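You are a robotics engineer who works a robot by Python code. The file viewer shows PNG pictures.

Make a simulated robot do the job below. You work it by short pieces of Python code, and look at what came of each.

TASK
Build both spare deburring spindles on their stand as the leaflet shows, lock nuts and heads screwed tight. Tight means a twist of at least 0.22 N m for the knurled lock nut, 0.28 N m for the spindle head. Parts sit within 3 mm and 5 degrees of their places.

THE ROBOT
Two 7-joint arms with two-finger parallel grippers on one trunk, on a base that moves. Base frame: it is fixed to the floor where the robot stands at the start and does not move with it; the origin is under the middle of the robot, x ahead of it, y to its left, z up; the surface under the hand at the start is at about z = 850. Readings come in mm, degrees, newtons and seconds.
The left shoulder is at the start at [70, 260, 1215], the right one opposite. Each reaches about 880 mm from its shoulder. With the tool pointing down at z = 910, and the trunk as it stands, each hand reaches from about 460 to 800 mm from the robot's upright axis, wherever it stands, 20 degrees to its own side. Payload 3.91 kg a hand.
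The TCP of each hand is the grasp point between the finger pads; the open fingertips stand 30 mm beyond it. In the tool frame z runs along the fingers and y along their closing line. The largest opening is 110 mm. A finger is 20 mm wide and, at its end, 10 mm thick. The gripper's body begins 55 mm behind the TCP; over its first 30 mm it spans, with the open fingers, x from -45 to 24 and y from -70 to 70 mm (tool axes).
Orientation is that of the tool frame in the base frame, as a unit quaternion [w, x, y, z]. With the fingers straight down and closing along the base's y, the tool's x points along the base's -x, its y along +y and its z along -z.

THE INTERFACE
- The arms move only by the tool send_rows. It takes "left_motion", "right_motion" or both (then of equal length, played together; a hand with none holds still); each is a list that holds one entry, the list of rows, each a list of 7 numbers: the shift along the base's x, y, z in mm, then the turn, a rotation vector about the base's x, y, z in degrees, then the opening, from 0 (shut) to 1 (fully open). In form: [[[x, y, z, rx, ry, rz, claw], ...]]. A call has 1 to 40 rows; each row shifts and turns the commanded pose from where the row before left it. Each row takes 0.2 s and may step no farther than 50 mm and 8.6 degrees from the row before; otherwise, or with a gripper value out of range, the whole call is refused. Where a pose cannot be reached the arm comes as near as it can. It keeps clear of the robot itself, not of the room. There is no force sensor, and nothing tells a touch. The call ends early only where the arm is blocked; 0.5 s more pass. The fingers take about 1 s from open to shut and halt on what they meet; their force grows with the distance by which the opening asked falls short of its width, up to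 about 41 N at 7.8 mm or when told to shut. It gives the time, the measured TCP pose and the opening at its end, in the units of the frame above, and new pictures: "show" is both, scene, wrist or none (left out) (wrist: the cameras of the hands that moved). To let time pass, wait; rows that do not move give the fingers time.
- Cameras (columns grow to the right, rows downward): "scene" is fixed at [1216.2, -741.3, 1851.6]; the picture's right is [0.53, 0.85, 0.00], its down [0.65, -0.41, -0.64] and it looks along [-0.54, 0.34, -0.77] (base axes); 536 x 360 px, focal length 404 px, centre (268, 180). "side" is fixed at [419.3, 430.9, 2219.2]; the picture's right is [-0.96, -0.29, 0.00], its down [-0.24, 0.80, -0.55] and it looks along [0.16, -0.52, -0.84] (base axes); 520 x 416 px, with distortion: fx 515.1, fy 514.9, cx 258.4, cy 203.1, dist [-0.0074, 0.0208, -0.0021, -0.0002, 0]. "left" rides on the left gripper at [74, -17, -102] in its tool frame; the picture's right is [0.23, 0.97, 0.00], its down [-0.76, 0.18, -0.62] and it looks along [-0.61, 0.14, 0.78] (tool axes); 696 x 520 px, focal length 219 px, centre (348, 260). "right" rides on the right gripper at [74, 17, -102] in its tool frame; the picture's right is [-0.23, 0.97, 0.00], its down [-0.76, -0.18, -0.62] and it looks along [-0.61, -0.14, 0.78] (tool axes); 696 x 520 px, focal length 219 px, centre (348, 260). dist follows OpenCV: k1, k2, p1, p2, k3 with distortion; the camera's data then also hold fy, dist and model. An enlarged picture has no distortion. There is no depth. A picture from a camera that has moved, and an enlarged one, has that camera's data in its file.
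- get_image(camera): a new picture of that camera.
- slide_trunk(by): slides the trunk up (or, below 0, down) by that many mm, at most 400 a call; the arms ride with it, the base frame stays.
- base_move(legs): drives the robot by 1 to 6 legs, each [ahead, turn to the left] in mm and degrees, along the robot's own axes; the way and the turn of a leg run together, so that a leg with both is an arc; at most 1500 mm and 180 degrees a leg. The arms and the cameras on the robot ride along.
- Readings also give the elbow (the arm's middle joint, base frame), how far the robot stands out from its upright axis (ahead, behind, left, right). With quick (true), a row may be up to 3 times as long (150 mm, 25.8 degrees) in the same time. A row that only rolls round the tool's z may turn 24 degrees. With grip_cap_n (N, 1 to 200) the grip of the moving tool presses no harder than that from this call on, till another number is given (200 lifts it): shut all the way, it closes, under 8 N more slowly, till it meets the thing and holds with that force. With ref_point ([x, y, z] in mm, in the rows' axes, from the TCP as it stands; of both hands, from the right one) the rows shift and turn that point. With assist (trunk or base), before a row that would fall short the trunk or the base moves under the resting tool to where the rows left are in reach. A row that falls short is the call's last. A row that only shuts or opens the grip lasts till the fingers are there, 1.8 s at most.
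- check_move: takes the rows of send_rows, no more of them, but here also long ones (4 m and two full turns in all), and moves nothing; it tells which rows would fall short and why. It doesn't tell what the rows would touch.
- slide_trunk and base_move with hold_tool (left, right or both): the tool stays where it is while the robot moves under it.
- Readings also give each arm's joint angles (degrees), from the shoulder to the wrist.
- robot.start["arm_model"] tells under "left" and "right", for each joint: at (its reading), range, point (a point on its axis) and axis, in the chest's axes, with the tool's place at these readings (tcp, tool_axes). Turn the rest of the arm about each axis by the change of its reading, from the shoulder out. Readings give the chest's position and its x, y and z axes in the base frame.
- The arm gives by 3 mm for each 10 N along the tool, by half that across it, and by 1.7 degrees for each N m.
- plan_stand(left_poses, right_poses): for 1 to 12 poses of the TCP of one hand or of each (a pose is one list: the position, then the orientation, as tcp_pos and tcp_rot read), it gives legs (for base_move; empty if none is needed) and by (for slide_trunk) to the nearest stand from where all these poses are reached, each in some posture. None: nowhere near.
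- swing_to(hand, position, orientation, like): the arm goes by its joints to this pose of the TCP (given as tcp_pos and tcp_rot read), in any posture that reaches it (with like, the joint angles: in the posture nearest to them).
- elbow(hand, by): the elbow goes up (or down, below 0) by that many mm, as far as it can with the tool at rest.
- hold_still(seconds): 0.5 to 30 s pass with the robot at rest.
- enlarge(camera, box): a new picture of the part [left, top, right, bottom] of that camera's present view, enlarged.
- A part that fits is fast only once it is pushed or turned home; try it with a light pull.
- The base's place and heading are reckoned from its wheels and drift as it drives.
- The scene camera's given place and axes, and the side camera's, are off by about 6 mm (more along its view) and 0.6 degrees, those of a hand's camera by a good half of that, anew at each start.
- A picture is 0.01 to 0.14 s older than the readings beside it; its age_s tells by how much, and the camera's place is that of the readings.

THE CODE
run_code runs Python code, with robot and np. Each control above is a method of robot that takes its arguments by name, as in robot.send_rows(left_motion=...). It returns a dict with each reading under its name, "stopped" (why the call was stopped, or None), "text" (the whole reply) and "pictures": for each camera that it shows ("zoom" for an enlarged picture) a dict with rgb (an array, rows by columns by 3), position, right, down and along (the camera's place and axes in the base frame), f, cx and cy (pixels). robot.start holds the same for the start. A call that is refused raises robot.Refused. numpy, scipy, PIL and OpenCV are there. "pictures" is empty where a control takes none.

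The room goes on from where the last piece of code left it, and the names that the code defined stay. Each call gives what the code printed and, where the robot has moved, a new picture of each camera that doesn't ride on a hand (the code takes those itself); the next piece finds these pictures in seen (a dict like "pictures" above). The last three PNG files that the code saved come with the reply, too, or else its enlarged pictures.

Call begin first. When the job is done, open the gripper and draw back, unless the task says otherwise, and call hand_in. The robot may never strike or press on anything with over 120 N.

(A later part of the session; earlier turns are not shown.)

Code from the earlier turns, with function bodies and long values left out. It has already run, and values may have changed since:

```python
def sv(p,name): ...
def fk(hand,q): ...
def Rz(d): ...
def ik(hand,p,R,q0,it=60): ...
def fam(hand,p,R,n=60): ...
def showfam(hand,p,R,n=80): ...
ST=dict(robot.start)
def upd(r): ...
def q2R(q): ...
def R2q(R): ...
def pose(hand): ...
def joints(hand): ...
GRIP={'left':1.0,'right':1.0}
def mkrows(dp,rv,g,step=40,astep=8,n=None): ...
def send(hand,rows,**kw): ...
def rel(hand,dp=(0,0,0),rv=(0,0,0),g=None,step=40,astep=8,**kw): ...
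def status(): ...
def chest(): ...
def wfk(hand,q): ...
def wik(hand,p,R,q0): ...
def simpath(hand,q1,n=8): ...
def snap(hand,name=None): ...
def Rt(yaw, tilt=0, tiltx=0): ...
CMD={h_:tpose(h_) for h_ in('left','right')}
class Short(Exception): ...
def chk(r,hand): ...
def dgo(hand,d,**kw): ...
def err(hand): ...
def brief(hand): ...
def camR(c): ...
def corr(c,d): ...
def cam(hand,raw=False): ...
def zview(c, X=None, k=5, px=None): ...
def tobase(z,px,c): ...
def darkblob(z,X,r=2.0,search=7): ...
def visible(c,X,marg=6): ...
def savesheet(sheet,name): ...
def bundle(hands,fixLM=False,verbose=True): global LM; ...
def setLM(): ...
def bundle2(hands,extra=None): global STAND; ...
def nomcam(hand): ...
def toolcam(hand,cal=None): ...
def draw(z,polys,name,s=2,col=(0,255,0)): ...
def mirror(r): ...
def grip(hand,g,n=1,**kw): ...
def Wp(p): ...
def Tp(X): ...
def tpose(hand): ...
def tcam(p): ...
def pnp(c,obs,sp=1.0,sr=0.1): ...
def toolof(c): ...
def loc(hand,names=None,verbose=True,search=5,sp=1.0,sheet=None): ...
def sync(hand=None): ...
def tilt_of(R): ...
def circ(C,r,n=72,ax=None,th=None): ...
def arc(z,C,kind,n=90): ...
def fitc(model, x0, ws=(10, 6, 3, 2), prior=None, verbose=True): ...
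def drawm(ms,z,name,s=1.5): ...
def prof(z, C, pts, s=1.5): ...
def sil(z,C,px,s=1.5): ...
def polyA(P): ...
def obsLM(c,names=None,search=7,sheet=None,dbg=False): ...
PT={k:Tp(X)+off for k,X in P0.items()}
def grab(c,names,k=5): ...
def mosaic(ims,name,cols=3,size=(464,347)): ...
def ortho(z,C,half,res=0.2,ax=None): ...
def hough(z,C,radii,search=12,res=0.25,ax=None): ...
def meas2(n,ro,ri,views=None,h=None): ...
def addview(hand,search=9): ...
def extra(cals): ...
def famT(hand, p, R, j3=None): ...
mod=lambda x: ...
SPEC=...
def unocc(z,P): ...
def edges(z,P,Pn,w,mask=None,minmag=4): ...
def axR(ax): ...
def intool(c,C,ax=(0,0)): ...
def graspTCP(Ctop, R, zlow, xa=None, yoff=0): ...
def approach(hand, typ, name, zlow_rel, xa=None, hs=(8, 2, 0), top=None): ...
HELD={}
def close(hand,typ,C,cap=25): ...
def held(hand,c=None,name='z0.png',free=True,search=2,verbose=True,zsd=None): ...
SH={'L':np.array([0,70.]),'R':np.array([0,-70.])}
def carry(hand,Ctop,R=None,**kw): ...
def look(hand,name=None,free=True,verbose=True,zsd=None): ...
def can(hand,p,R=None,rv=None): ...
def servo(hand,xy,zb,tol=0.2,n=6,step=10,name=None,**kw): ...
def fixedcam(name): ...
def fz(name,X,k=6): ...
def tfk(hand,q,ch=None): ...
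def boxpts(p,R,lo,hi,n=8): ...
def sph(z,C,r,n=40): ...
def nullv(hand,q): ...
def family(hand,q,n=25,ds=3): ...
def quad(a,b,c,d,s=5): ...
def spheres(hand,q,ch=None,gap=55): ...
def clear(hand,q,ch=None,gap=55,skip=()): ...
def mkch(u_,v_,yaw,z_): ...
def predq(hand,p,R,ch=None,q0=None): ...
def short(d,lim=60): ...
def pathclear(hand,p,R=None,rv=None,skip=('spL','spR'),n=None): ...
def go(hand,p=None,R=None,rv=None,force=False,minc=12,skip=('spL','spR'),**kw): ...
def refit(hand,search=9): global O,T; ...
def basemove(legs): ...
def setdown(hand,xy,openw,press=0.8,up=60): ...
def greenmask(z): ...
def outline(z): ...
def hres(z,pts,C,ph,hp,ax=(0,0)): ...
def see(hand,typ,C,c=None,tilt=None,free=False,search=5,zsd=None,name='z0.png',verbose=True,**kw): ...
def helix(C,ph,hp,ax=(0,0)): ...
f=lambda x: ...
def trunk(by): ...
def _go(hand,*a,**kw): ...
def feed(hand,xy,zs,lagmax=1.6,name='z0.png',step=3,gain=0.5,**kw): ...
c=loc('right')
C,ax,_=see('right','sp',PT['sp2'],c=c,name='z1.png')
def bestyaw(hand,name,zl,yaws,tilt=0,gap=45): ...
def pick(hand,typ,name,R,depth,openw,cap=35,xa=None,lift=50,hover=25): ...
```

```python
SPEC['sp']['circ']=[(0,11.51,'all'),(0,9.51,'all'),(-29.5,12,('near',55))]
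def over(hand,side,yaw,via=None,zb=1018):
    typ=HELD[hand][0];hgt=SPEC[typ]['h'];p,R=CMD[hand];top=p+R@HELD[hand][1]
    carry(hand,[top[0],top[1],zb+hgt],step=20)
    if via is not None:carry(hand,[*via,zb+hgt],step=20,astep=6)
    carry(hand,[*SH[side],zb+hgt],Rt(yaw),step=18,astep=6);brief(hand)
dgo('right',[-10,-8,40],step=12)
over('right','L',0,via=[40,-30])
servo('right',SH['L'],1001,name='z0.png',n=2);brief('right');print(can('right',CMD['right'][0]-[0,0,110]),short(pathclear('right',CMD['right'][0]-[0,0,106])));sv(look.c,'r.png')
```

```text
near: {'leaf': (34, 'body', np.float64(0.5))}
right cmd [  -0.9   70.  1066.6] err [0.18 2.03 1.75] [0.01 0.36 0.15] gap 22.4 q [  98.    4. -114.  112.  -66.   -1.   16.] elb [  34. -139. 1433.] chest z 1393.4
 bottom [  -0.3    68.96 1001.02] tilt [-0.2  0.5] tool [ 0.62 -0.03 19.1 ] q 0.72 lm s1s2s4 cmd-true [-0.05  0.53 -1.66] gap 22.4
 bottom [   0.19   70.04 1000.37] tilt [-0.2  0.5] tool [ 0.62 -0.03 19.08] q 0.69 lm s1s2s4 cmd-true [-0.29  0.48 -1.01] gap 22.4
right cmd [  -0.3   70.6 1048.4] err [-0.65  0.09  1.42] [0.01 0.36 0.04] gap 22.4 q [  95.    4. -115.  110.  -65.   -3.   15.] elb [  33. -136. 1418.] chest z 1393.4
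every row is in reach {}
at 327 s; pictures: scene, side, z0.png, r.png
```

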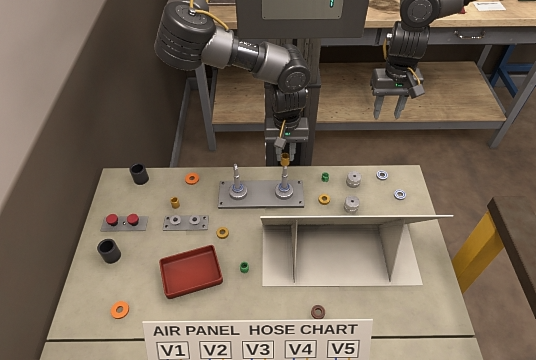

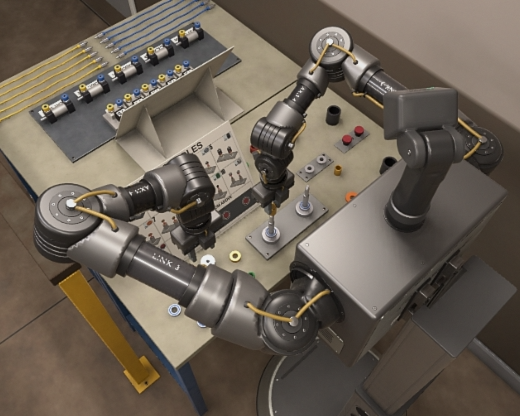

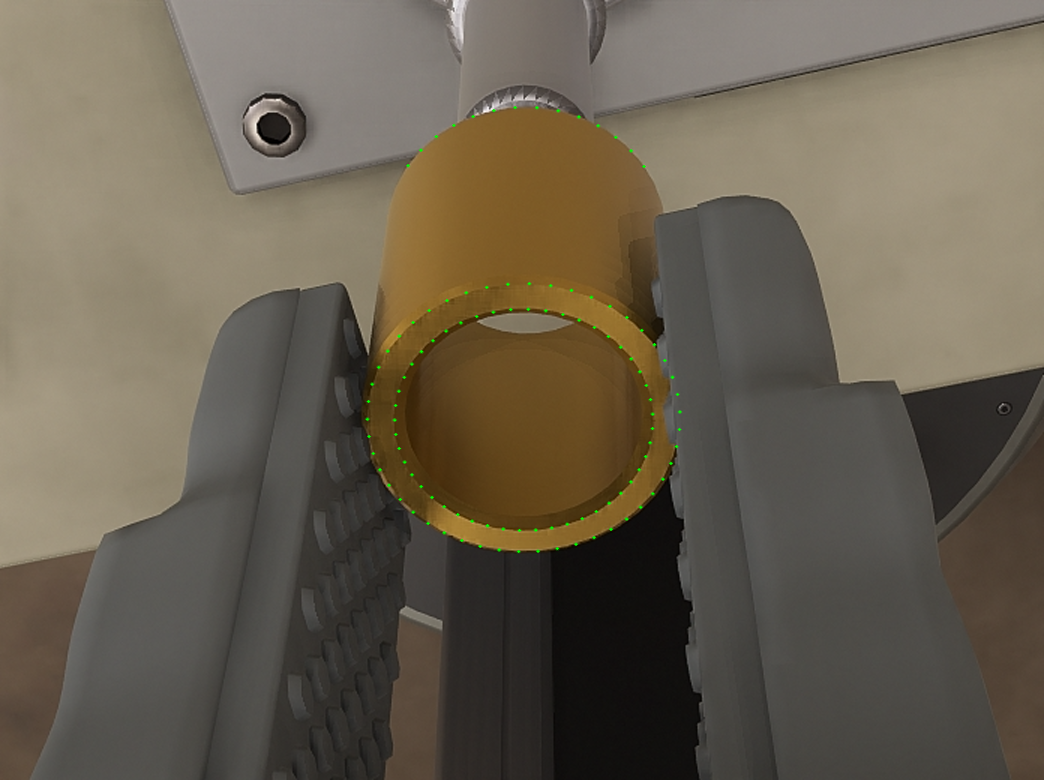

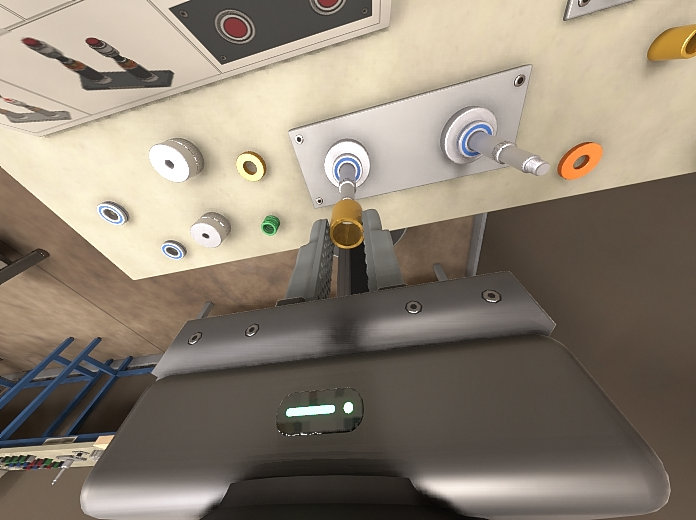

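```python
def level(hand,ax):
    p,R=CMD[hand];dR=axR(-np.array(ax));o=R@HELD[hand][1]
    _go(hand,p+o-dR@o,dR@R)
def insert(hand,side,seat,pre=(975,955),step0=951,free=False,**kw):
    xy=SH[side];B,ax=look(hand,verbose=False)
    if np.hypot(*ax)>0.3:level(hand,ax)
    for i,zb in enumerate(pre): servo(hand,xy,zb,n=(4 if i==len(pre)-1 else 1),tol=0.3)
    zs=[z for z in(step0+1,step0-1,step0-3.5,step0-8) if z>seat+4];z=zs[-1] if zs else pre[-1]
    while z-14>seat+4:z-=14;zs.append(z)
    zs+=[seat+3,seat+0.8,seat-1,seat-2.2]
    feed(hand,xy,zs,step=4,free=free,**kw);B,ax=look(hand,verbose=False,free=free);print('ended at',B.round(2),'seat',seat)
    return B
def release(hand,openw,up=110,relax=None):
    dgo(hand,[0,0,max(0,feed.lag-0.3) if relax is None else relax]);grip(hand,openw/110);HELD.pop(hand);dgo(hand,[0,0,up],step=20);brief(hand)
B=insert('right','L',895)
```

```text
bottom [  0.32  69.95 975.32] tilt [-0.2  0.2] tool [ 0.79  0.02 18.78] q 0.71 lm s1s2s4 cmd-true [-0.34  0.24 -1.75] gap 22.4
 bottom [  0.14  69.53 954.59] tilt [-0.2  0.2] tool [ 0.9   0.05 18.56] q 0.55 lm s1s2s4 cmd-true [-0.25  0.61 -1.12] gap 22.4
 bottom [  0.15  69.8  954.78] tilt [-0.1  0. ] tool [ 0.93  0.06 18.51] q 0.51 lm s1s2s4 cmd-true [-0.22  0.68 -1.06] gap 22.4
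 bottom [  0.19  69.71 952.22] tilt [-0.1  0.1] tool [ 0.81  0.05 18.72] q 0.49 lm s1s2s4 cmd-true [-0.47  0.88 -1.46] gap 22.4
 bottom [ -0.24  70.42 950.09] tilt [-0.  0.] tool [ 0.76  0.02 18.81] q 0.54 lm s1s2s4 cmd-true [-0.15  0.38 -1.42] gap 22.4
 bottom [  0.12  70.1  947.81] tilt [0. 0.] tool [ 0.8   0.03 18.7 ] q 0.49 lm s1s2 cmd-true [-0.37  0.52 -1.53] gap 22.4
 bottom [ -0.15  70.31 943.4 ] tilt [ 0.  -0.1] tool [ 0.7   0.01 18.93] q 0.44 lm s1s2 cmd-true [-0.17  0.29 -1.84] gap 22.4
 bottom [  0.28  70.35 929.22] tilt [-0.1  0. ] tool [ 0.77  0.03 18.8 ] q 0.49 lm s1s2 cmd-true [-0.54  0.01 -1.53] gap 22.4
 bottom [  0.12  70.09 914.79] tilt [-0. -0.] tool [ 0.71  0.01 18.92] q 0.48 lm s1s2 cmd-true [-0.53  0.16 -1.22] gap 22.4
 bottom [ -0.07  70.18 901.31] tilt [0. 0.] tool [ 0.69  0.01 18.95] q 0.44 lm s1s2 cmd-true [-0.48  0.06 -1.78] gap 22.4
 bottom [  0.24  70.33 898.3 ] tilt [-0.  0.] tool [ 0.67 -0.01 19.02] q 0.43 lm s1s2 cmd-true [-0.76 -0.22 -1.84] gap 22.4
 bottom [ -0.19  70.27 895.92] tilt [-0.  -0.1] tool [ 0.71  0.   18.88] q 0.42 lm s1s2 cmd-true [-0.29 -0.35 -1.52] gap 22.4
 bottom [ -1.49  70.61 896.25] tilt [-0.   0.1] tool [ 0.71  0.   18.88] q 0.1 lm s1s2 cmd-true [-0.43 -0.51 -2.53] gap 22.4
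LAG 2.25 tilt [-0.   0.1]
ended at [ -1.49  70.64 896.2 ] seat 895
at 337 s; pictures: scene, side, z0.png
```

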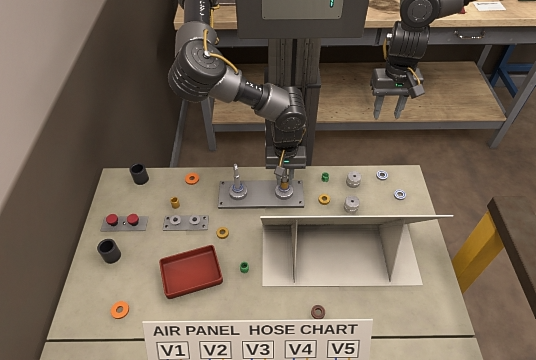

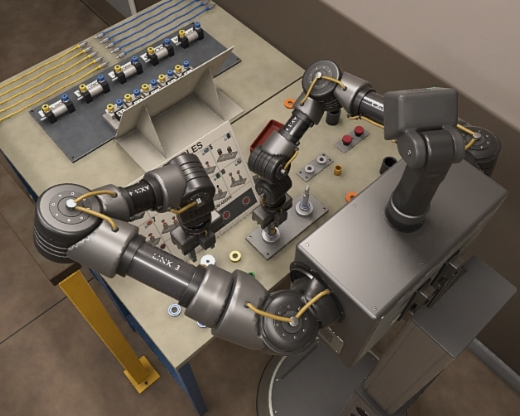

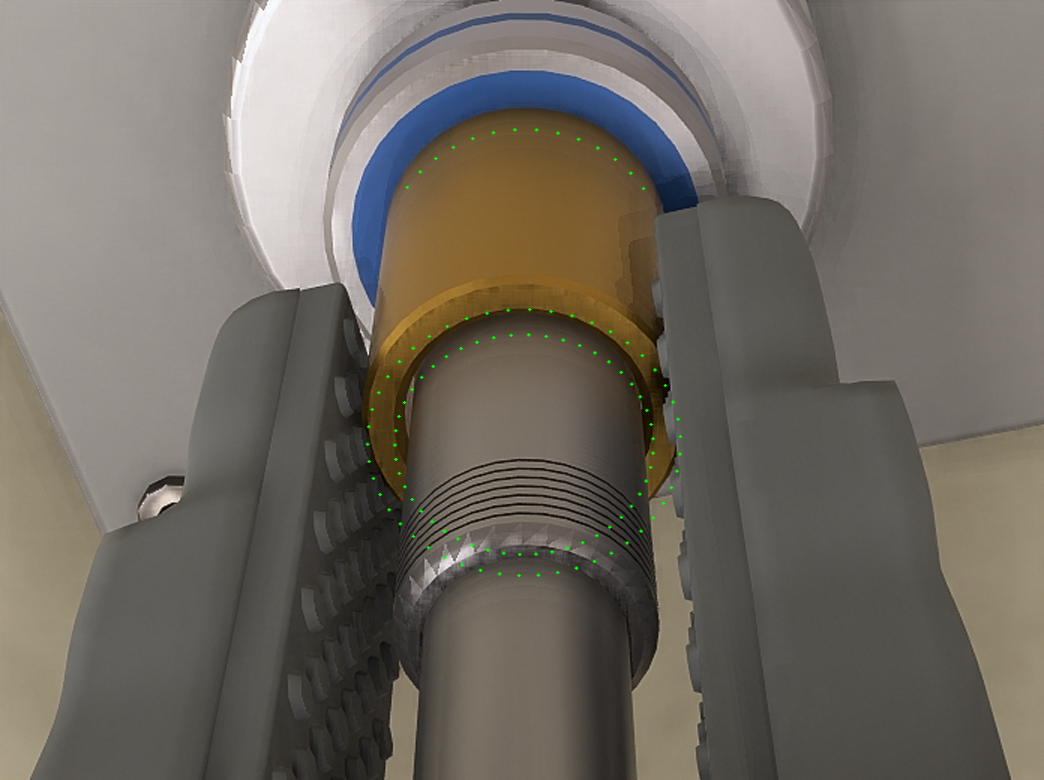

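```python
def held(hand,c=None,name='z0.png',free=True,search=0,verbose=True,zsd=None):
    typ,o,n=HELD[hand];c=c or cam(hand);p,R=toolof(c);nn=R@n;ax0=np.degrees([-nn[1],nn[0]])
    kw={} if typ=='spr' else dict(ws=(5,3,2))
    C,ax,c=see(hand,typ,p+R@o,c=c,tilt=ax0,free=free and typ!='spr',search=search,name=name,verbose=False,zsd=zsd,**kw)
    o2,n2=intool(c,C,ax)
    if verbose:print('held top',C.round(2),'tilt',ax.round(2),'in tool',o2.round(2),'slip',(o2-o).round(2),'q',round(fitc.q,2),'gap',ST[hand+'_finger_gap'])
    if fitc.q>0.3:HELD[hand]=(typ,o2,n2)
    else: print('  (poor fit %.2f, using last grip pose)'%fitc.q);C,ax=p+R@o,ax0
    return C,ax,c
release('right',40,relax=1.0)
go('right',[20,-60,1060]);c=loc('right')
C,ax,_=see('right','sp',[0,70,925],c=c,search=0,name='z2.png')
go('right',[35,-200,1050],Rt(0));
bestyaw('right','sp1',871,(0,-45,-90,45))
```

```text
right cmd [  -1.3   69.9 1052.5] err [-1.4   0.5   1.48] [-0.25  0.36  0.15] gap 40.4 q [  94.    4. -114.  111.  -67.   -5.   15.] elb [  35. -137. 1417.] chest z 1401.4
loc ['s1', 's2', 's3', 'w1', 'w2', 'w3'] shift [ 0.39 -1.44 -0.79] [ 0.06 -0.02 -0.05] res 0.021
fit [ -0.43  70.6  924.09] inl 0.6 med 0.15
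0 (array([ 63.,  49., -99.,  91., -60., -18., -51.]), {'wall': (48, 'elbow')})
-45 (array([ 63.,  49., -99.,  91., -61., -18.,  -6.]), {'wall': (48, 'elbow')})
-90 (array([ 62.,  49., -96.,  91., -62., -19.,  38.]), {'wall': (48, 'elbow')})
45 (array([  66.,   49., -104.,   92.,  -58.,  -17.,  -95.]), {'wall': (50, 'elbow')})
at 343 s; pictures: scene, side, z2.png
```

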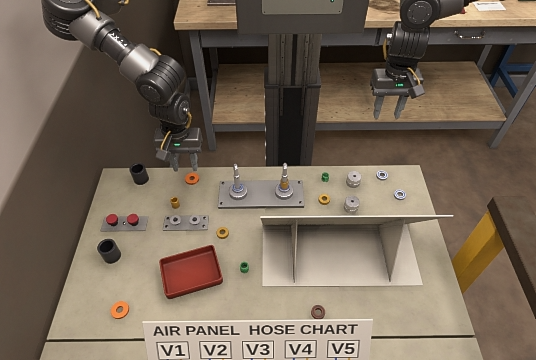

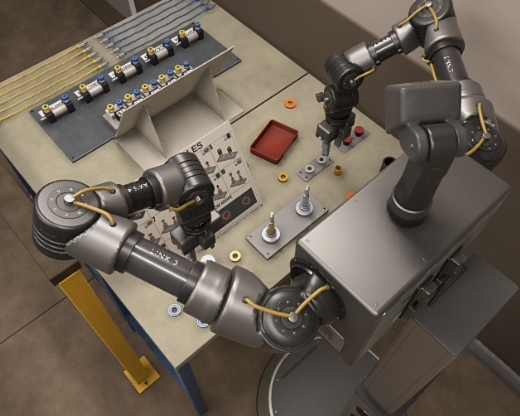

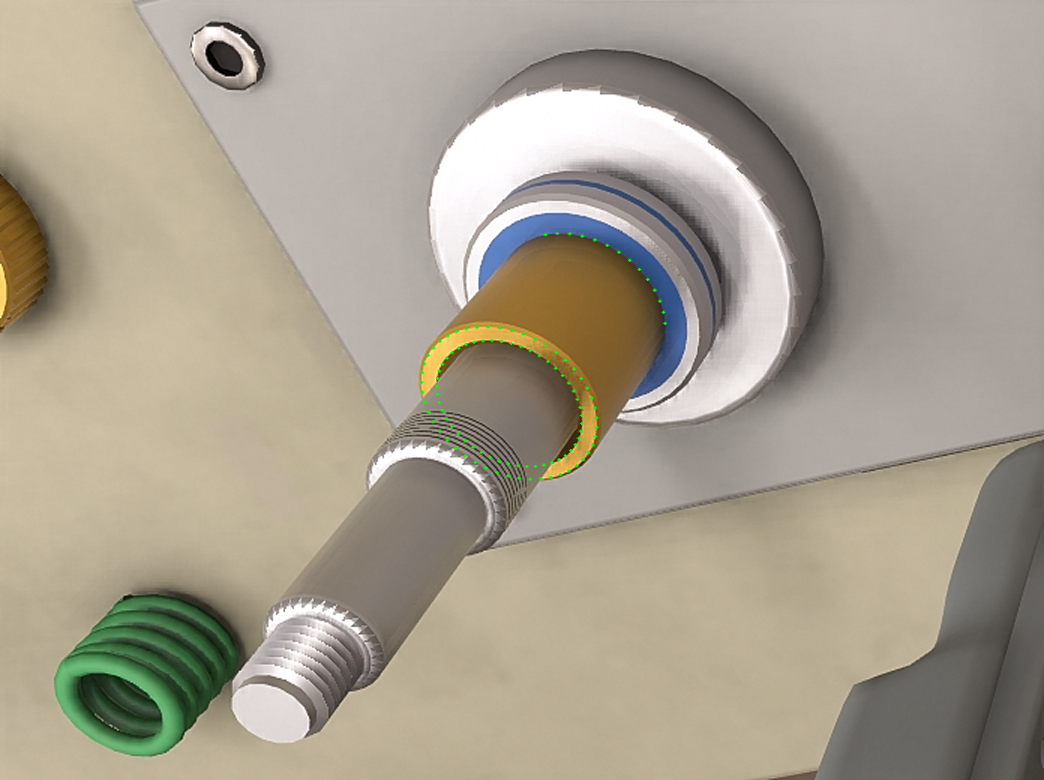

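```python
PT['sp1'][2]=881
pick('right','sp','sp1',Rt(0),10,42)
over('right','R',0,via=[20,-160])
servo('right',SH['R'],1001,n=2)
B=insert('right','R',895)
```

```text
near: {'wall': (26, 'elbow', np.float64(1.0))}
ELBOW NEAR WALL [ -92. -422. 1425.]
  near: {'wall': (28, 'elbow', np.float64(0.25))}
seen [  33.4 -258.   881.1] 0.75
 h 13 off [-0.06 -0.7   0.08] part [  33.89 -258.44  880.74] q 0.7
 h 3 off [0.67 0.51 0.06] part [  34.7  -257.26  881.39] q 0.77
 h 0 off [-0.35 -0.92  0.18] part [  35.6  -257.32  880.59] q 0.8
closed gap 23.2 in tool [ 0.05  0.01 19.45] tilt [0.  0.2] q 0.71
ELBOW NEAR WALL [ -81. -410. 1353.]
held top [  34.41 -259.52  931.61] tilt [0.03 0.29] in tool [ 0.14  0.04 19.26] slip [ 0.09  0.03 -0.2 ] q 0.72 gap 23.2
right cmd [  34.1 -258.5  949.9] err [-0.64  0.65  0.69] [-0.06  0.22  0.15] gap 23.2 q [  83.   49. -121.  101.  -56.  -11.  -40.] elb [ -81. -410. 1353.] chest z 1399.2
  near: {'wall': (23, 'elbow', np.float64(1.0))}
ELBOW NEAR WALL [ -99. -429. 1421.]
right cmd [  -0.1  -70.  1067.3] err [-0.71  0.34  1.51] [-0.21  0.3   0.15] gap 23.2 q [  96.   27. -113.  124.  -70.   -6.    5.] elb [   6. -290. 1417.] chest z 1391.0
 bottom [ -0.81 -70.02 999.83] tilt [0.1 0.3] tool [ 0.05  0.03 19.44] q 0.79 lm s1s2s3w1s4 cmd-true [ 0.58  0.38 -1.28] gap 23.2
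 bottom [   0.44  -70.   1001.79] tilt [0.1 0.3] tool [ 0.08  0.02 19.39] q 0.77 lm s1s2s3w1w3s4 cmd-true [-0.19  0.37 -2.02] gap 23.2
 bottom [ -0.03 -70.29 974.97] tilt [0.1 0.3] tool [ 0.11  0.04 19.32] q 0.71 lm s1s2s3w1s4 cmd-true [ 0.05  0.59 -1.95] gap 23.2
 bottom [ -0.21 -70.17 954.41] tilt [-0.2  0.2] tool [ 0.24  0.06 19.1 ] q 0.56 lm s1s2s3w1 cmd-true [ 0.39  0.49 -1.17] gap 23.2
 bottom [  0.79 -70.18 951.98] tilt [-0.3  0.2] tool [ 0.15  0.04 19.21] q 0.57 lm s1s2s3w1 cmd-true [-0.56  0.56 -1.21] gap 23.2
 bottom [ -0.1  -70.16 950.5 ] tilt [-0.2  0.1] tool [ 0.05 -0.   19.38] q 0.58 lm s1s2s3w1 cmd-true [-0.13  0.69 -1.89] gap 23.2
 bottom [  0.35 -70.26 948.25] tilt [-0.2  0.2] tool [ 0.13  0.03 19.21] q 0.57 lm s1s2s3w1 cmd-true [-0.47  0.84 -1.98] gap 23.2
 bottom [ -0.08 -70.34 943.79] tilt [-0.2  0.2] tool [ 0.13  0.04 19.25] q 0.52 lm s1s2s3w1 cmd-true [-0.23  1.04 -2.06] gap 23.2
 bottom [  0.16 -70.21 929.39] tilt [-0.2  0.2] tool [ 0.07  0.03 19.37] q 0.5 lm s1s2s3w1 cmd-true [-0.49  1.1  -1.77] gap 23.2
 bottom [ -0.14 -70.37 915.23] tilt [-0.2  0.2] tool [-0.06 -0.04 19.63] q 0.44 lm s1s2s3w1 cmd-true [-0.39  1.44 -1.87] gap 23.2
 bottom [ -0.22 -70.03 901.22] tilt [-0.3  0.1] tool [-0.09 -0.07 19.7 ] q 0.45 lm s1s2s3w1 cmd-true [-0.25  1.27 -1.93] gap 23.2
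 bottom [  0.78 -68.56 899.33] tilt [-0.3  0.2] tool [-0.24 -0.12 20.05] q 0.42 lm w1s4 cmd-true [-1.31 -0.17 -3.39] gap 23.2
 bottom [ -0.42 -70.05 895.95] tilt [-0.3  0.1] tool [-0.07 -0.02 19.68] q 0.43 lm s2s3w1 cmd-true [-0.28  0.61 -1.84] gap 23.2
 bottom [ -0.46 -70.02 894.51] tilt [-0.3  0.2] tool [-0.21 -0.1  19.94] q 0.38 lm s2s3w1 cmd-true [-0.23  0.7  -2.46] gap 23.2
 bottom [ -0.58 -69.99 894.37] tilt [-0.3  0.1] tool [-0.25 -0.11 20.04] q 0.4 lm s2s3w1 cmd-true [ 0.12  0.69 -3.62] gap 23.2
ended at [ -0.52 -70.03 894.49] seat 895
at 367 s; pictures: scene, side, z1.png, z0.png
```

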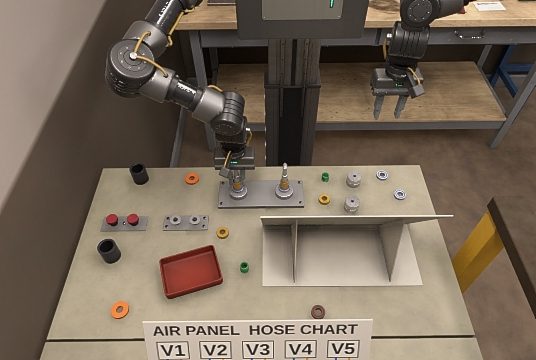

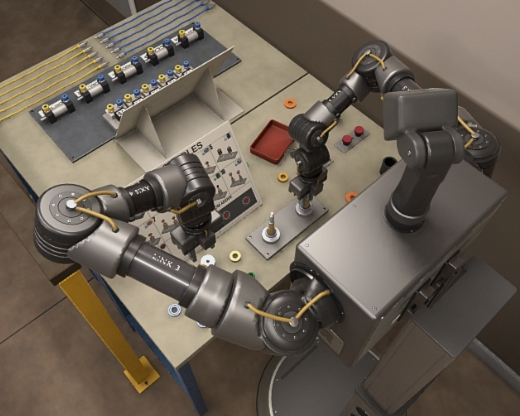

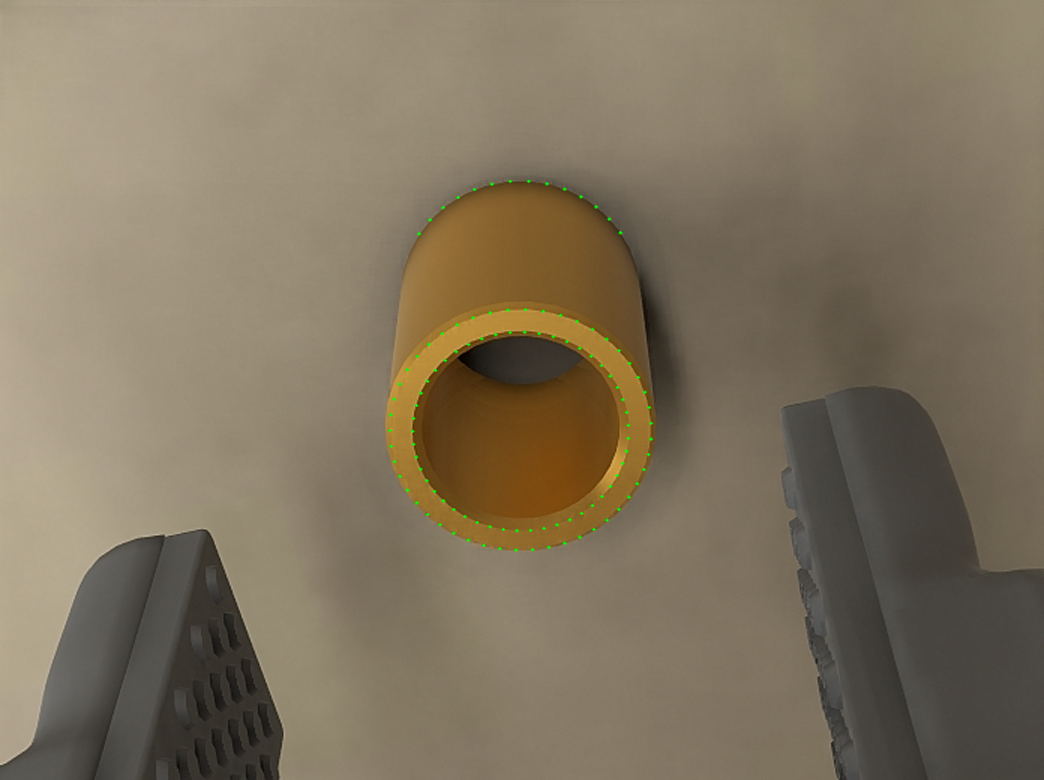

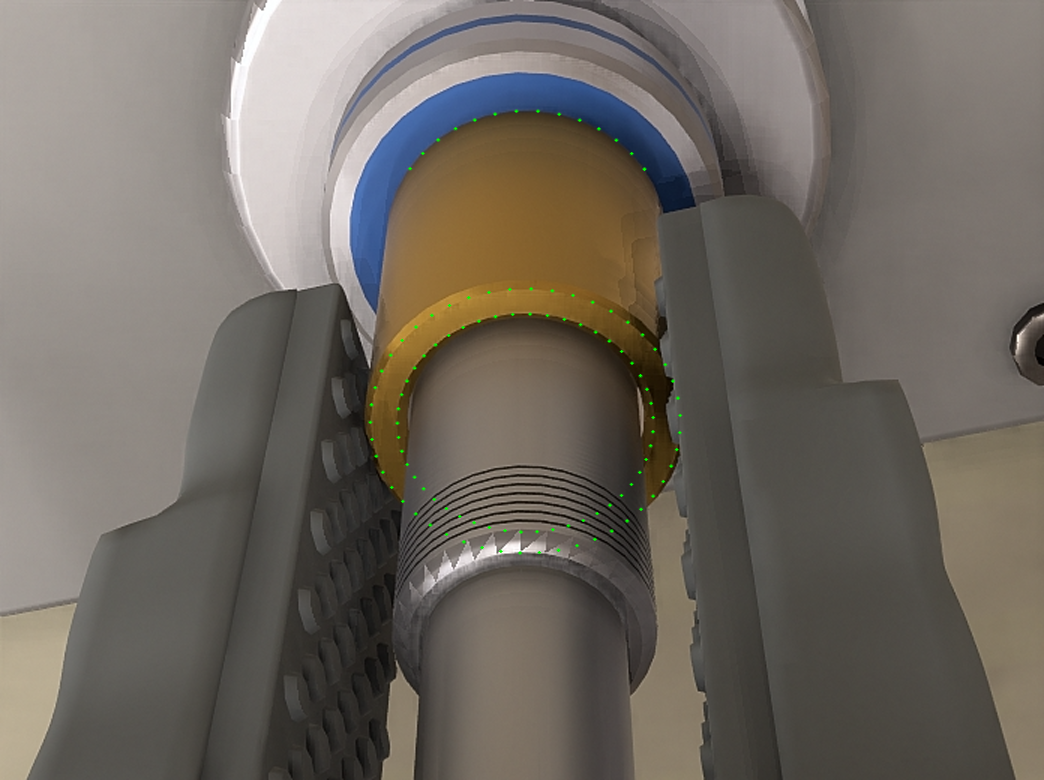

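```python
release('right',40,relax=1.5)
go('right',[-10,-130,1220]);brief('right')
go('left',[0,400,1050],Rt(0),g=52/110);sync('left')
PT['b4'][2]=861
pick('left','b','b4',Rt(0),8.3,52)
over('left','L',0,via=[0,200])
servo('left',SH['L'],1001,n=2)
B=insert('left','L',925)
```

```text
right cmd [  -0.   -69.2 1052.3] err [-1.56 -1.15  0.78] [0.01 0.36 0.15] gap 39.7 q [  92.   27. -112.  122.  -71.  -10.    2.] elb [   5. -291. 1401.] chest z 1401.3
right cmd [ -10. -130. 1220.] err [ 0.22 -0.17  1.47] [-0.13  0.44  0.15] gap 39.7 q [ 121.   38. -113.  134.  -72.   15.    3.] elb [ -68. -355. 1549.] chest z 1400.2
seen [  7.4 427.5 860.3] 0.93
 h 11.3 off [-0.5   0.84 -0.59] part [  8.69 425.35 860.45] q 0.91
 h 3 off [ 0.45 -0.41  0.24] part [  7.01 427.67 860.46] q 0.9
 h 0 off [ 0.61 -0.22  0.92] part [  7.94 427.18 860.7 ] q 0.89
closed gap 34.0 in tool [-0.01  0.05 21.79] tilt [-0.1  0.1] q 0.86
held top [  8.27 426.   910.71] tilt [-0.11  0.07] in tool [-0.02  0.04 21.81] slip [-0.02 -0.01  0.02] q 0.88 gap 33.9
left cmd [  9.  426.2 933.3] err [-1.05  0.88  0.27] [ 0.    0.   -0.11] gap 33.9 q [  80.   41. -124.  107.  -53.  -18.  -28.] elb [ -45.  608. 1339.] chest z 1406.7
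left cmd [   0.    70.  1049.8] err [-1.37 -1.55 -0.74] [ 0.    0.   -0.11] gap 32.9 q [  89.   -9. -109.   94.  -71.   -2.   14.] elb [  27.  286. 1395.] chest z 1411.1
 bottom [   0.22   70.79 1001.45] tilt [-0.1  0.1] tool [-0.03  0.04 21.95] q 0.82 lm s1s2s3w1w2s4 cmd-true [1.53 0.7  0.35] gap 32.9
 bottom [   0.54   70.74 1001.01] tilt [-0.1  0.1] tool [-0.04  0.04 21.95] q 0.82 lm s1s2s3w1w2s4 cmd-true [1.07 0.31 0.56] gap 32.9
 bottom [ -0.17  69.93 974.52] tilt [-0.2  0.3] tool [-0.07  0.05 21.98] q 0.71 lm s1s2w1s4 cmd-true [1.46 0.68 1.04] gap 32.9
 bottom [ -0.22  69.84 954.99] tilt [-0.1  0.3] tool [-0.07  0.05 22.  ] q 0.64 lm s1s2w1s4 cmd-true [1.54 0.81 1.02] gap 32.9
 bottom [ -0.09  69.67 952.55] tilt [-0.1  0.3] tool [-0.08  0.05 22.02] q 0.61 lm s1s2w1s4 cmd-true [1.41 0.96 0.62] gap 32.9
 bottom [ -0.48  69.69 950.72] tilt [-0.1  0.2] tool [-0.07  0.05 21.99] q 0.61 lm s1s2w1s4 cmd-true [1.88 1.13 0.47] gap 32.9
 bottom [  0.24  70.16 947.51] tilt [-0.2  0.3] tool [-0.08  0.05 22.  ] q 0.63 lm s1s2w1w2s4 cmd-true [1.34 0.78 1.17] gap 32.9
 bottom [ -0.17  69.94 943.45] tilt [-0.1  0.3] tool [-0.08  0.05 21.99] q 0.63 lm s1s2w2s4 cmd-true [1.61 0.93 0.75] gap 32.9
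 bottom [ -0.35  69.89 927.65] tilt [-0.2  0.3] tool [-0.07  0.04 21.98] q 0.58 lm s1s2w1w2s4 cmd-true [1.89 1.   1.55] gap 32.9
 bottom [ -0.03  70.42 925.59] tilt [-0.2  0.5] tool [-0.08  0.04 22.  ] q 0.56 lm s1s2w2s4 cmd-true [1.67 0.5  1.4 ] gap 32.9
 bottom [ -0.02  70.24 924.76] tilt [-0.1  0.3] tool [-0.08  0.05 22.  ] q 0.59 lm s1s2w1w2s4 cmd-true [1.77 0.52 0.42] gap 32.9
 bottom [  0.08  70.33 924.66] tilt [-0.1  0.4] tool [-0.07  0.04 21.98] q 0.57 lm s1s2w1w2s4 cmd-true [ 1.62  0.29 -0.65] gap 32.9
LAG 1.86 tilt [-0.1  0.4]
ended at [  0.06  70.33 924.64] seat 925
at 396 s; pictures: scene, side, z1.png, z0.png
```

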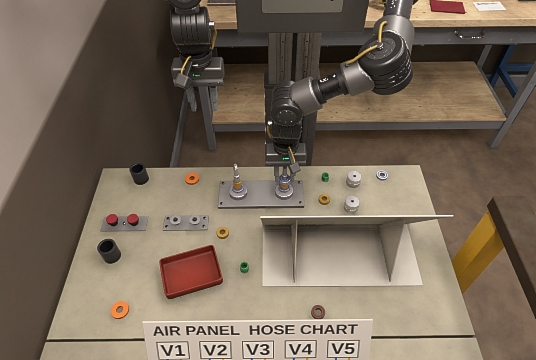

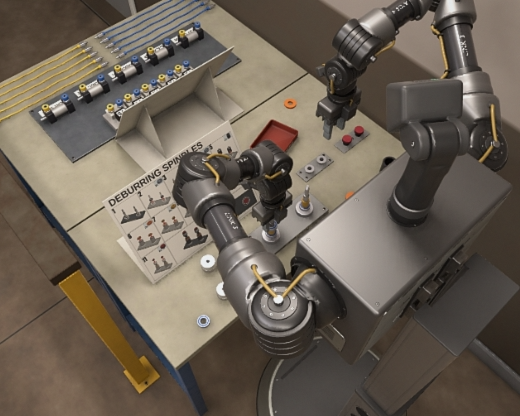

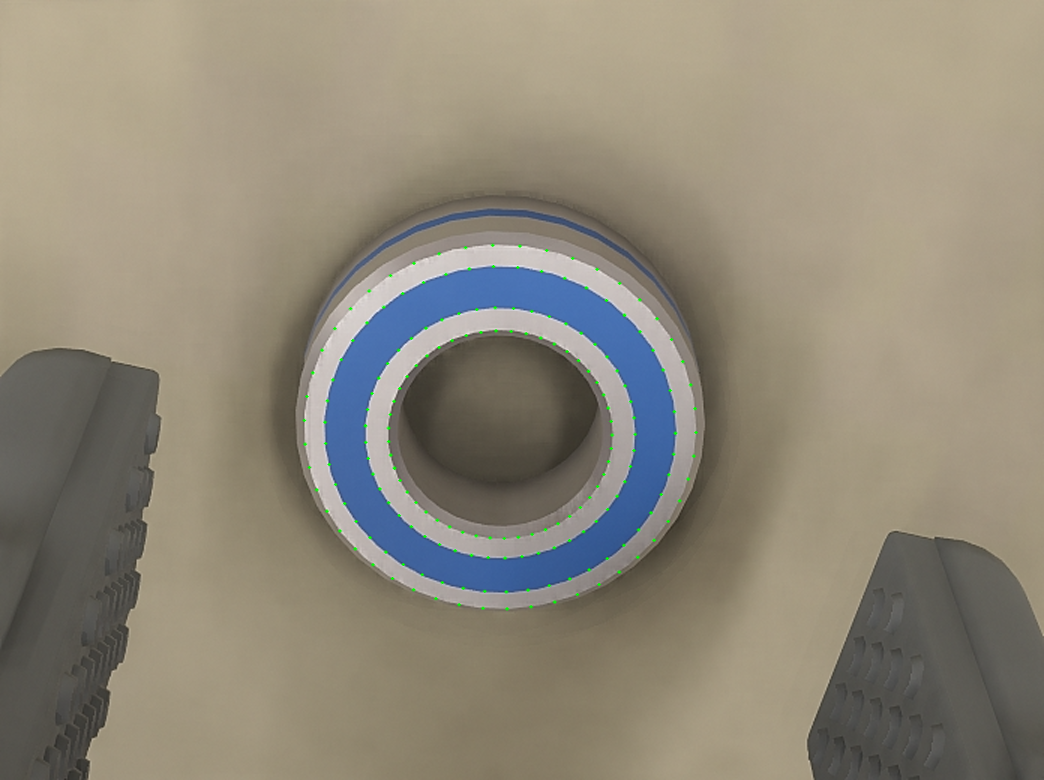

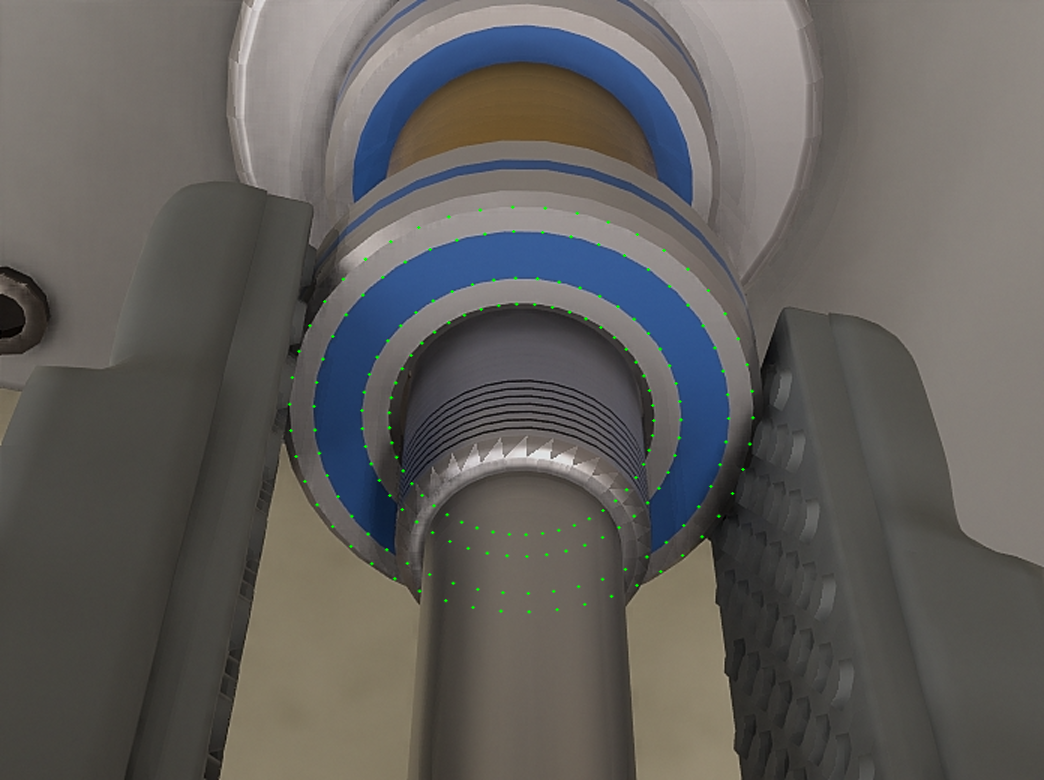

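```python
release('left',50,up=95,relax=1.3)
go('left',[-40,300,1060]);go('left',[-68,386,1000],Rt(0))
PT['b2']=np.array([-71,386,861.])
pick('left','b','b2',Rt(0),8.3,52,cap=200)
carry('left',[-40,330,1030],step=20);carry('left',[0,200,1030],step=20);brief('left')
ch=mkch(-412,117,-20,1405)
for z_ in(1050,955):
    q=predq('left',np.array([0,-70,z_]),Rt(0),ch);print(q.round(0),short(clear('left',q,ch),90))
q=joints('right');print(short(clear('right',q,ch),90),tfk('right',q,ch)[0],tfk('left',joints('left'),ch)[0],short(clear('left',joints('left'),ch),90))
```

```text
left cmd [   1.9   70.7 1052.3] err [-1.93 -0.57  0.18] [ 0.    0.   -0.11] gap 50.1 q [  89.   -9. -109.   94.  -71.   -2.   13.] elb [  26.  288. 1393.] chest z 1411.1
seen [-70.7 386.9 861. ] 0.91
 h 11.3 off [-0.84 -0.69  0.74] part [-70.43 386.49 860.49] q 0.92
 h 3 off [0.21 0.73 0.3 ] part [-70.39 386.67 859.51] q 0.91
 h 0 off [ 0.54 -0.19  0.61] part [-70.79 388.47 860.41] q 0.92
closed gap 33.5 in tool [-0.4   0.05 21.68] tilt [0.2 0. ] q 0.85
held top [-69.55 387.07 911.26] tilt [0.06 0.11] in tool [-0.41  0.06 21.7 ] slip [-0.02  0.01  0.02] q 0.87 gap 33.3
left cmd [-68.5 386.4 932.9] err [-0.1  -1.1  -1.82] [ 0.    0.   -0.11] gap 33.3 q [  76.   38. -124.  121.  -57.  -30.  -14.] elb [ -44.  594. 1318.] chest z 1403.7
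left cmd [   0.4  200.1 1051.7] err [-1.91 -0.34 -1.53] [ 0.    0.   -0.11] gap 33.3 q [  92.   10. -113.  114.  -69.   -7.   13.] elb [  36.  413. 1403.] chest z 1406.0
[  95.   -9. -117.   91.  -63.    4.   29.] {'spL': (68, 'fing'), 'spR': (-1, 'fing')}
[  78.   -8. -113.   78.  -67.   -7.   17.] {'spL': (38, 'body'), 'spR': (-30, 'body')}
{'wall': (11, 'elbow')} [-118.13 -254.59 1221.25] [   1.88   53.54 1050.34] {'spL': (-12, 'fing'), 'spR': (54, 'fing')}
at 414 s; pictures: scene, side, z1.png, z0.png
```

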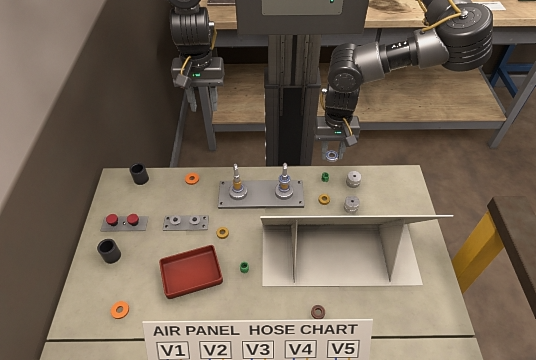

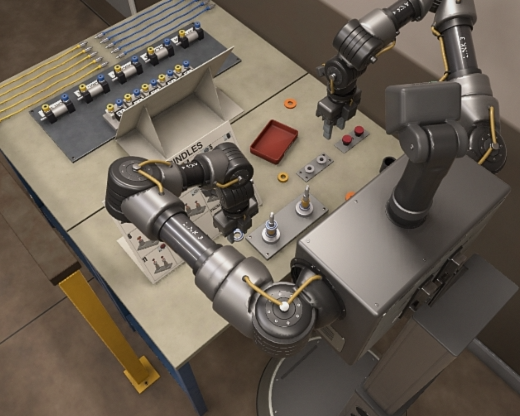

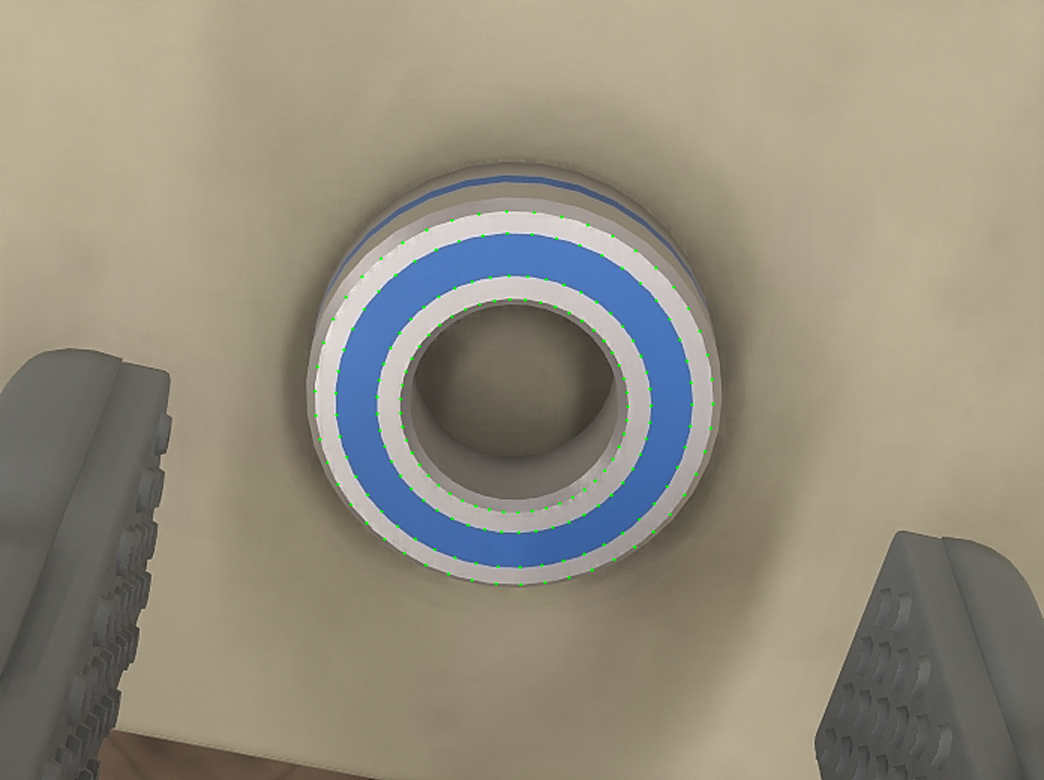

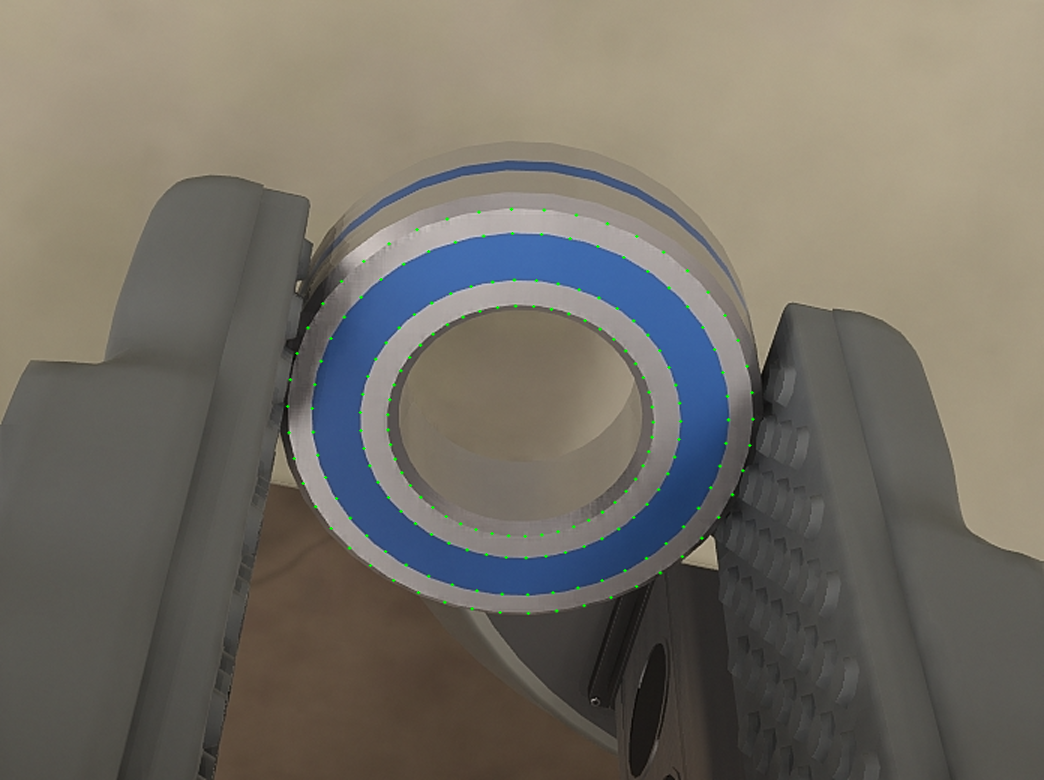

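```python
carry('left',[0,200,1060],step=20)
go('right',[-10,-100,1220]);upd(robot.elbow(hand='right',by=25));brief('right')
ch=mkch(-412,117,-13,1405);print(short(clear('right',joints('right'),ch),90),predq('left',np.array([0,-70,1050]),Rt(0),ch))
basemove([[0,-13]]);print(short(clear('right',joints('right')),90));refit('left');brief('left');brief('right')
carry('left',[0,-70,1040],Rt(0),step=18,astep=6);brief('left')
servo('left',SH['R'],1001,n=2)
B=insert('left','R',925)
```

```text
right cmd [ -10. -100. 1220.] err [-1.39 -0.31  3.57] [-0.1   0.33  0.15] gap 39.7 q [ 123.   32. -118.  133.  -64.   15.    8.] elb [ -55. -318. 1576.] chest z 1404.2
{'wall': (69, 'elbow')} [  94.34  -17.02 -116.81   81.94  -62.69    7.92   22.9 ]
base [-413.  119. 1405.] -13.2
{'wall': (69, 'elbow')}
loc ['s1', 's2', 's3', 'w1', 'w2', 'w3', 's4'] shift [-0.05 -0.21 -0.22] [-0.07  0.15 -0.14] res 0.043
left cmd [   6.2  105.7 1081.2] err [-0.3  -1.5   0.37] [-0.17  0.03 -0.09] gap 33.3 q [  96.   10. -111.  116.  -70.   -4.   15.] elb [  90.  305. 1433.] chest z 1404.3
right cmd [ -69.2 -187.1 1223.2] err [-0.65 -0.21 -0.47] [-0.    0.09  0.04] gap 39.7 q [ 123.   32. -118.  133.  -64.   15.    7.] elb [-160. -391. 1576.] chest z 1404.3
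left cmd [   0.4  -69.9 1061.7] err [ 2.06 -1.18 -0.63] [ 0.08  0.14 -0.07] gap 33.3 q [  91.  -15. -109.   80.  -71.    4.   19.] elb [  33.  153. 1401.] chest z 1404.3
 bottom [   0.33  -69.77 1001.03] tilt [ 0.2 -0. ] tool [-0.39  0.05 21.67] q 0.85 lm s1s2s3w1w2w3w4 cmd-true [-0.72 -0.15  0.77] gap 33.3
 bottom [  -0.29  -70.6  1000.65] tilt [0.2 0. ] tool [-0.4   0.05 21.69] q 0.84 lm s1s2s3w1w2w3w4 cmd-true [-0.32  0.53  1.12] gap 33.3
 bottom [ -0.27 -70.07 974.8 ] tilt [0.1 0.2] tool [-0.45  0.06 21.74] q 0.71 lm s1s2s3w1w2w3 cmd-true [-0.27  0.29  1.26] gap 33.3
 bottom [  0.05 -69.28 954.72] tilt [0.2 0. ] tool [-0.4   0.05 21.68] q 0.66 lm s1s2w1w2w3w4 cmd-true [-0.34 -0.4   1.61] gap 33.3
 bottom [  0.27 -69.47 955.22] tilt [0.2 0.1] tool [-0.41  0.05 21.69] q 0.66 lm s1s2w1w2w3w4 cmd-true [-0.61 -0.64  1.24] gap 33.3
 bottom [  0.34 -70.55 955.13] tilt [0.1 0. ] tool [-0.42  0.06 21.71] q 0.65 lm s1s2w1w2w3w4 cmd-true [-0.81  0.14  1.2 ] gap 33.3
 bottom [ -0.56 -69.98 954.77] tilt [0.2 0.1] tool [-0.42  0.06 21.72] q 0.63 lm s1s2w1w2w3w4 cmd-true [-0.12 -0.11  1.49] gap 33.3
 bottom [ -0.18 -70.08 952.48] tilt [0.2 0.1] tool [-0.42  0.05 21.7 ] q 0.66 lm s1s2w1w2w3w4 cmd-true [-0.23 -0.02  1.01] gap 33.3
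 bottom [  0.49 -70.66 950.44] tilt [0.2 0.1] tool [-0.42  0.06 21.71] q 0.67 lm s1s2w1w2w3w4 cmd-true [-0.83  0.59  1.05] gap 33.3
 bottom [ -0.4  -70.01 948.06] tilt [0.2 0.1] tool [-0.42  0.06 21.71] q 0.63 lm s1s2w1w2w3w4 cmd-true [-0.16  0.27  0.92] gap 33.3
 bottom [ -0.09 -70.1  943.97] tilt [0.3 0.3] tool [-0.42  0.05 21.7 ] q 0.65 lm s2w1w2w4 cmd-true [-0.36  0.43  0.52] gap 33.3
 bottom [ -0.3  -70.19 928.18] tilt [0.2 0.1] tool [-0.41  0.05 21.68] q 0.6 lm s2w1w2w3 cmd-true [-0.03  0.53  1.33] gap 33.3
 bottom [  0.1  -69.66 925.86] tilt [0.1 0.1] tool [-0.42  0.05 21.69] q 0.58 lm s2w1w2w3 cmd-true [-0.3   0.05  1.45] gap 33.3
 bottom [  0.16 -70.15 924.92] tilt [0.2 0.1] tool [-0.43  0.06 21.73] q 0.59 lm s2w1w2w3 cmd-true [-0.4   0.4   0.54] gap 33.3
 bottom [  0.23 -70.25 924.98] tilt [0.1 0.1] tool [-0.42  0.06 21.72] q 0.6 lm s2w1w2w3 cmd-true [-0.56  0.51 -0.7 ] gap 33.3
LAG 2.18 tilt [0.1 0.1]
ended at [  0.24 -70.24 925.  ] seat 925
at 431 s; pictures: scene, side, z0.png
```

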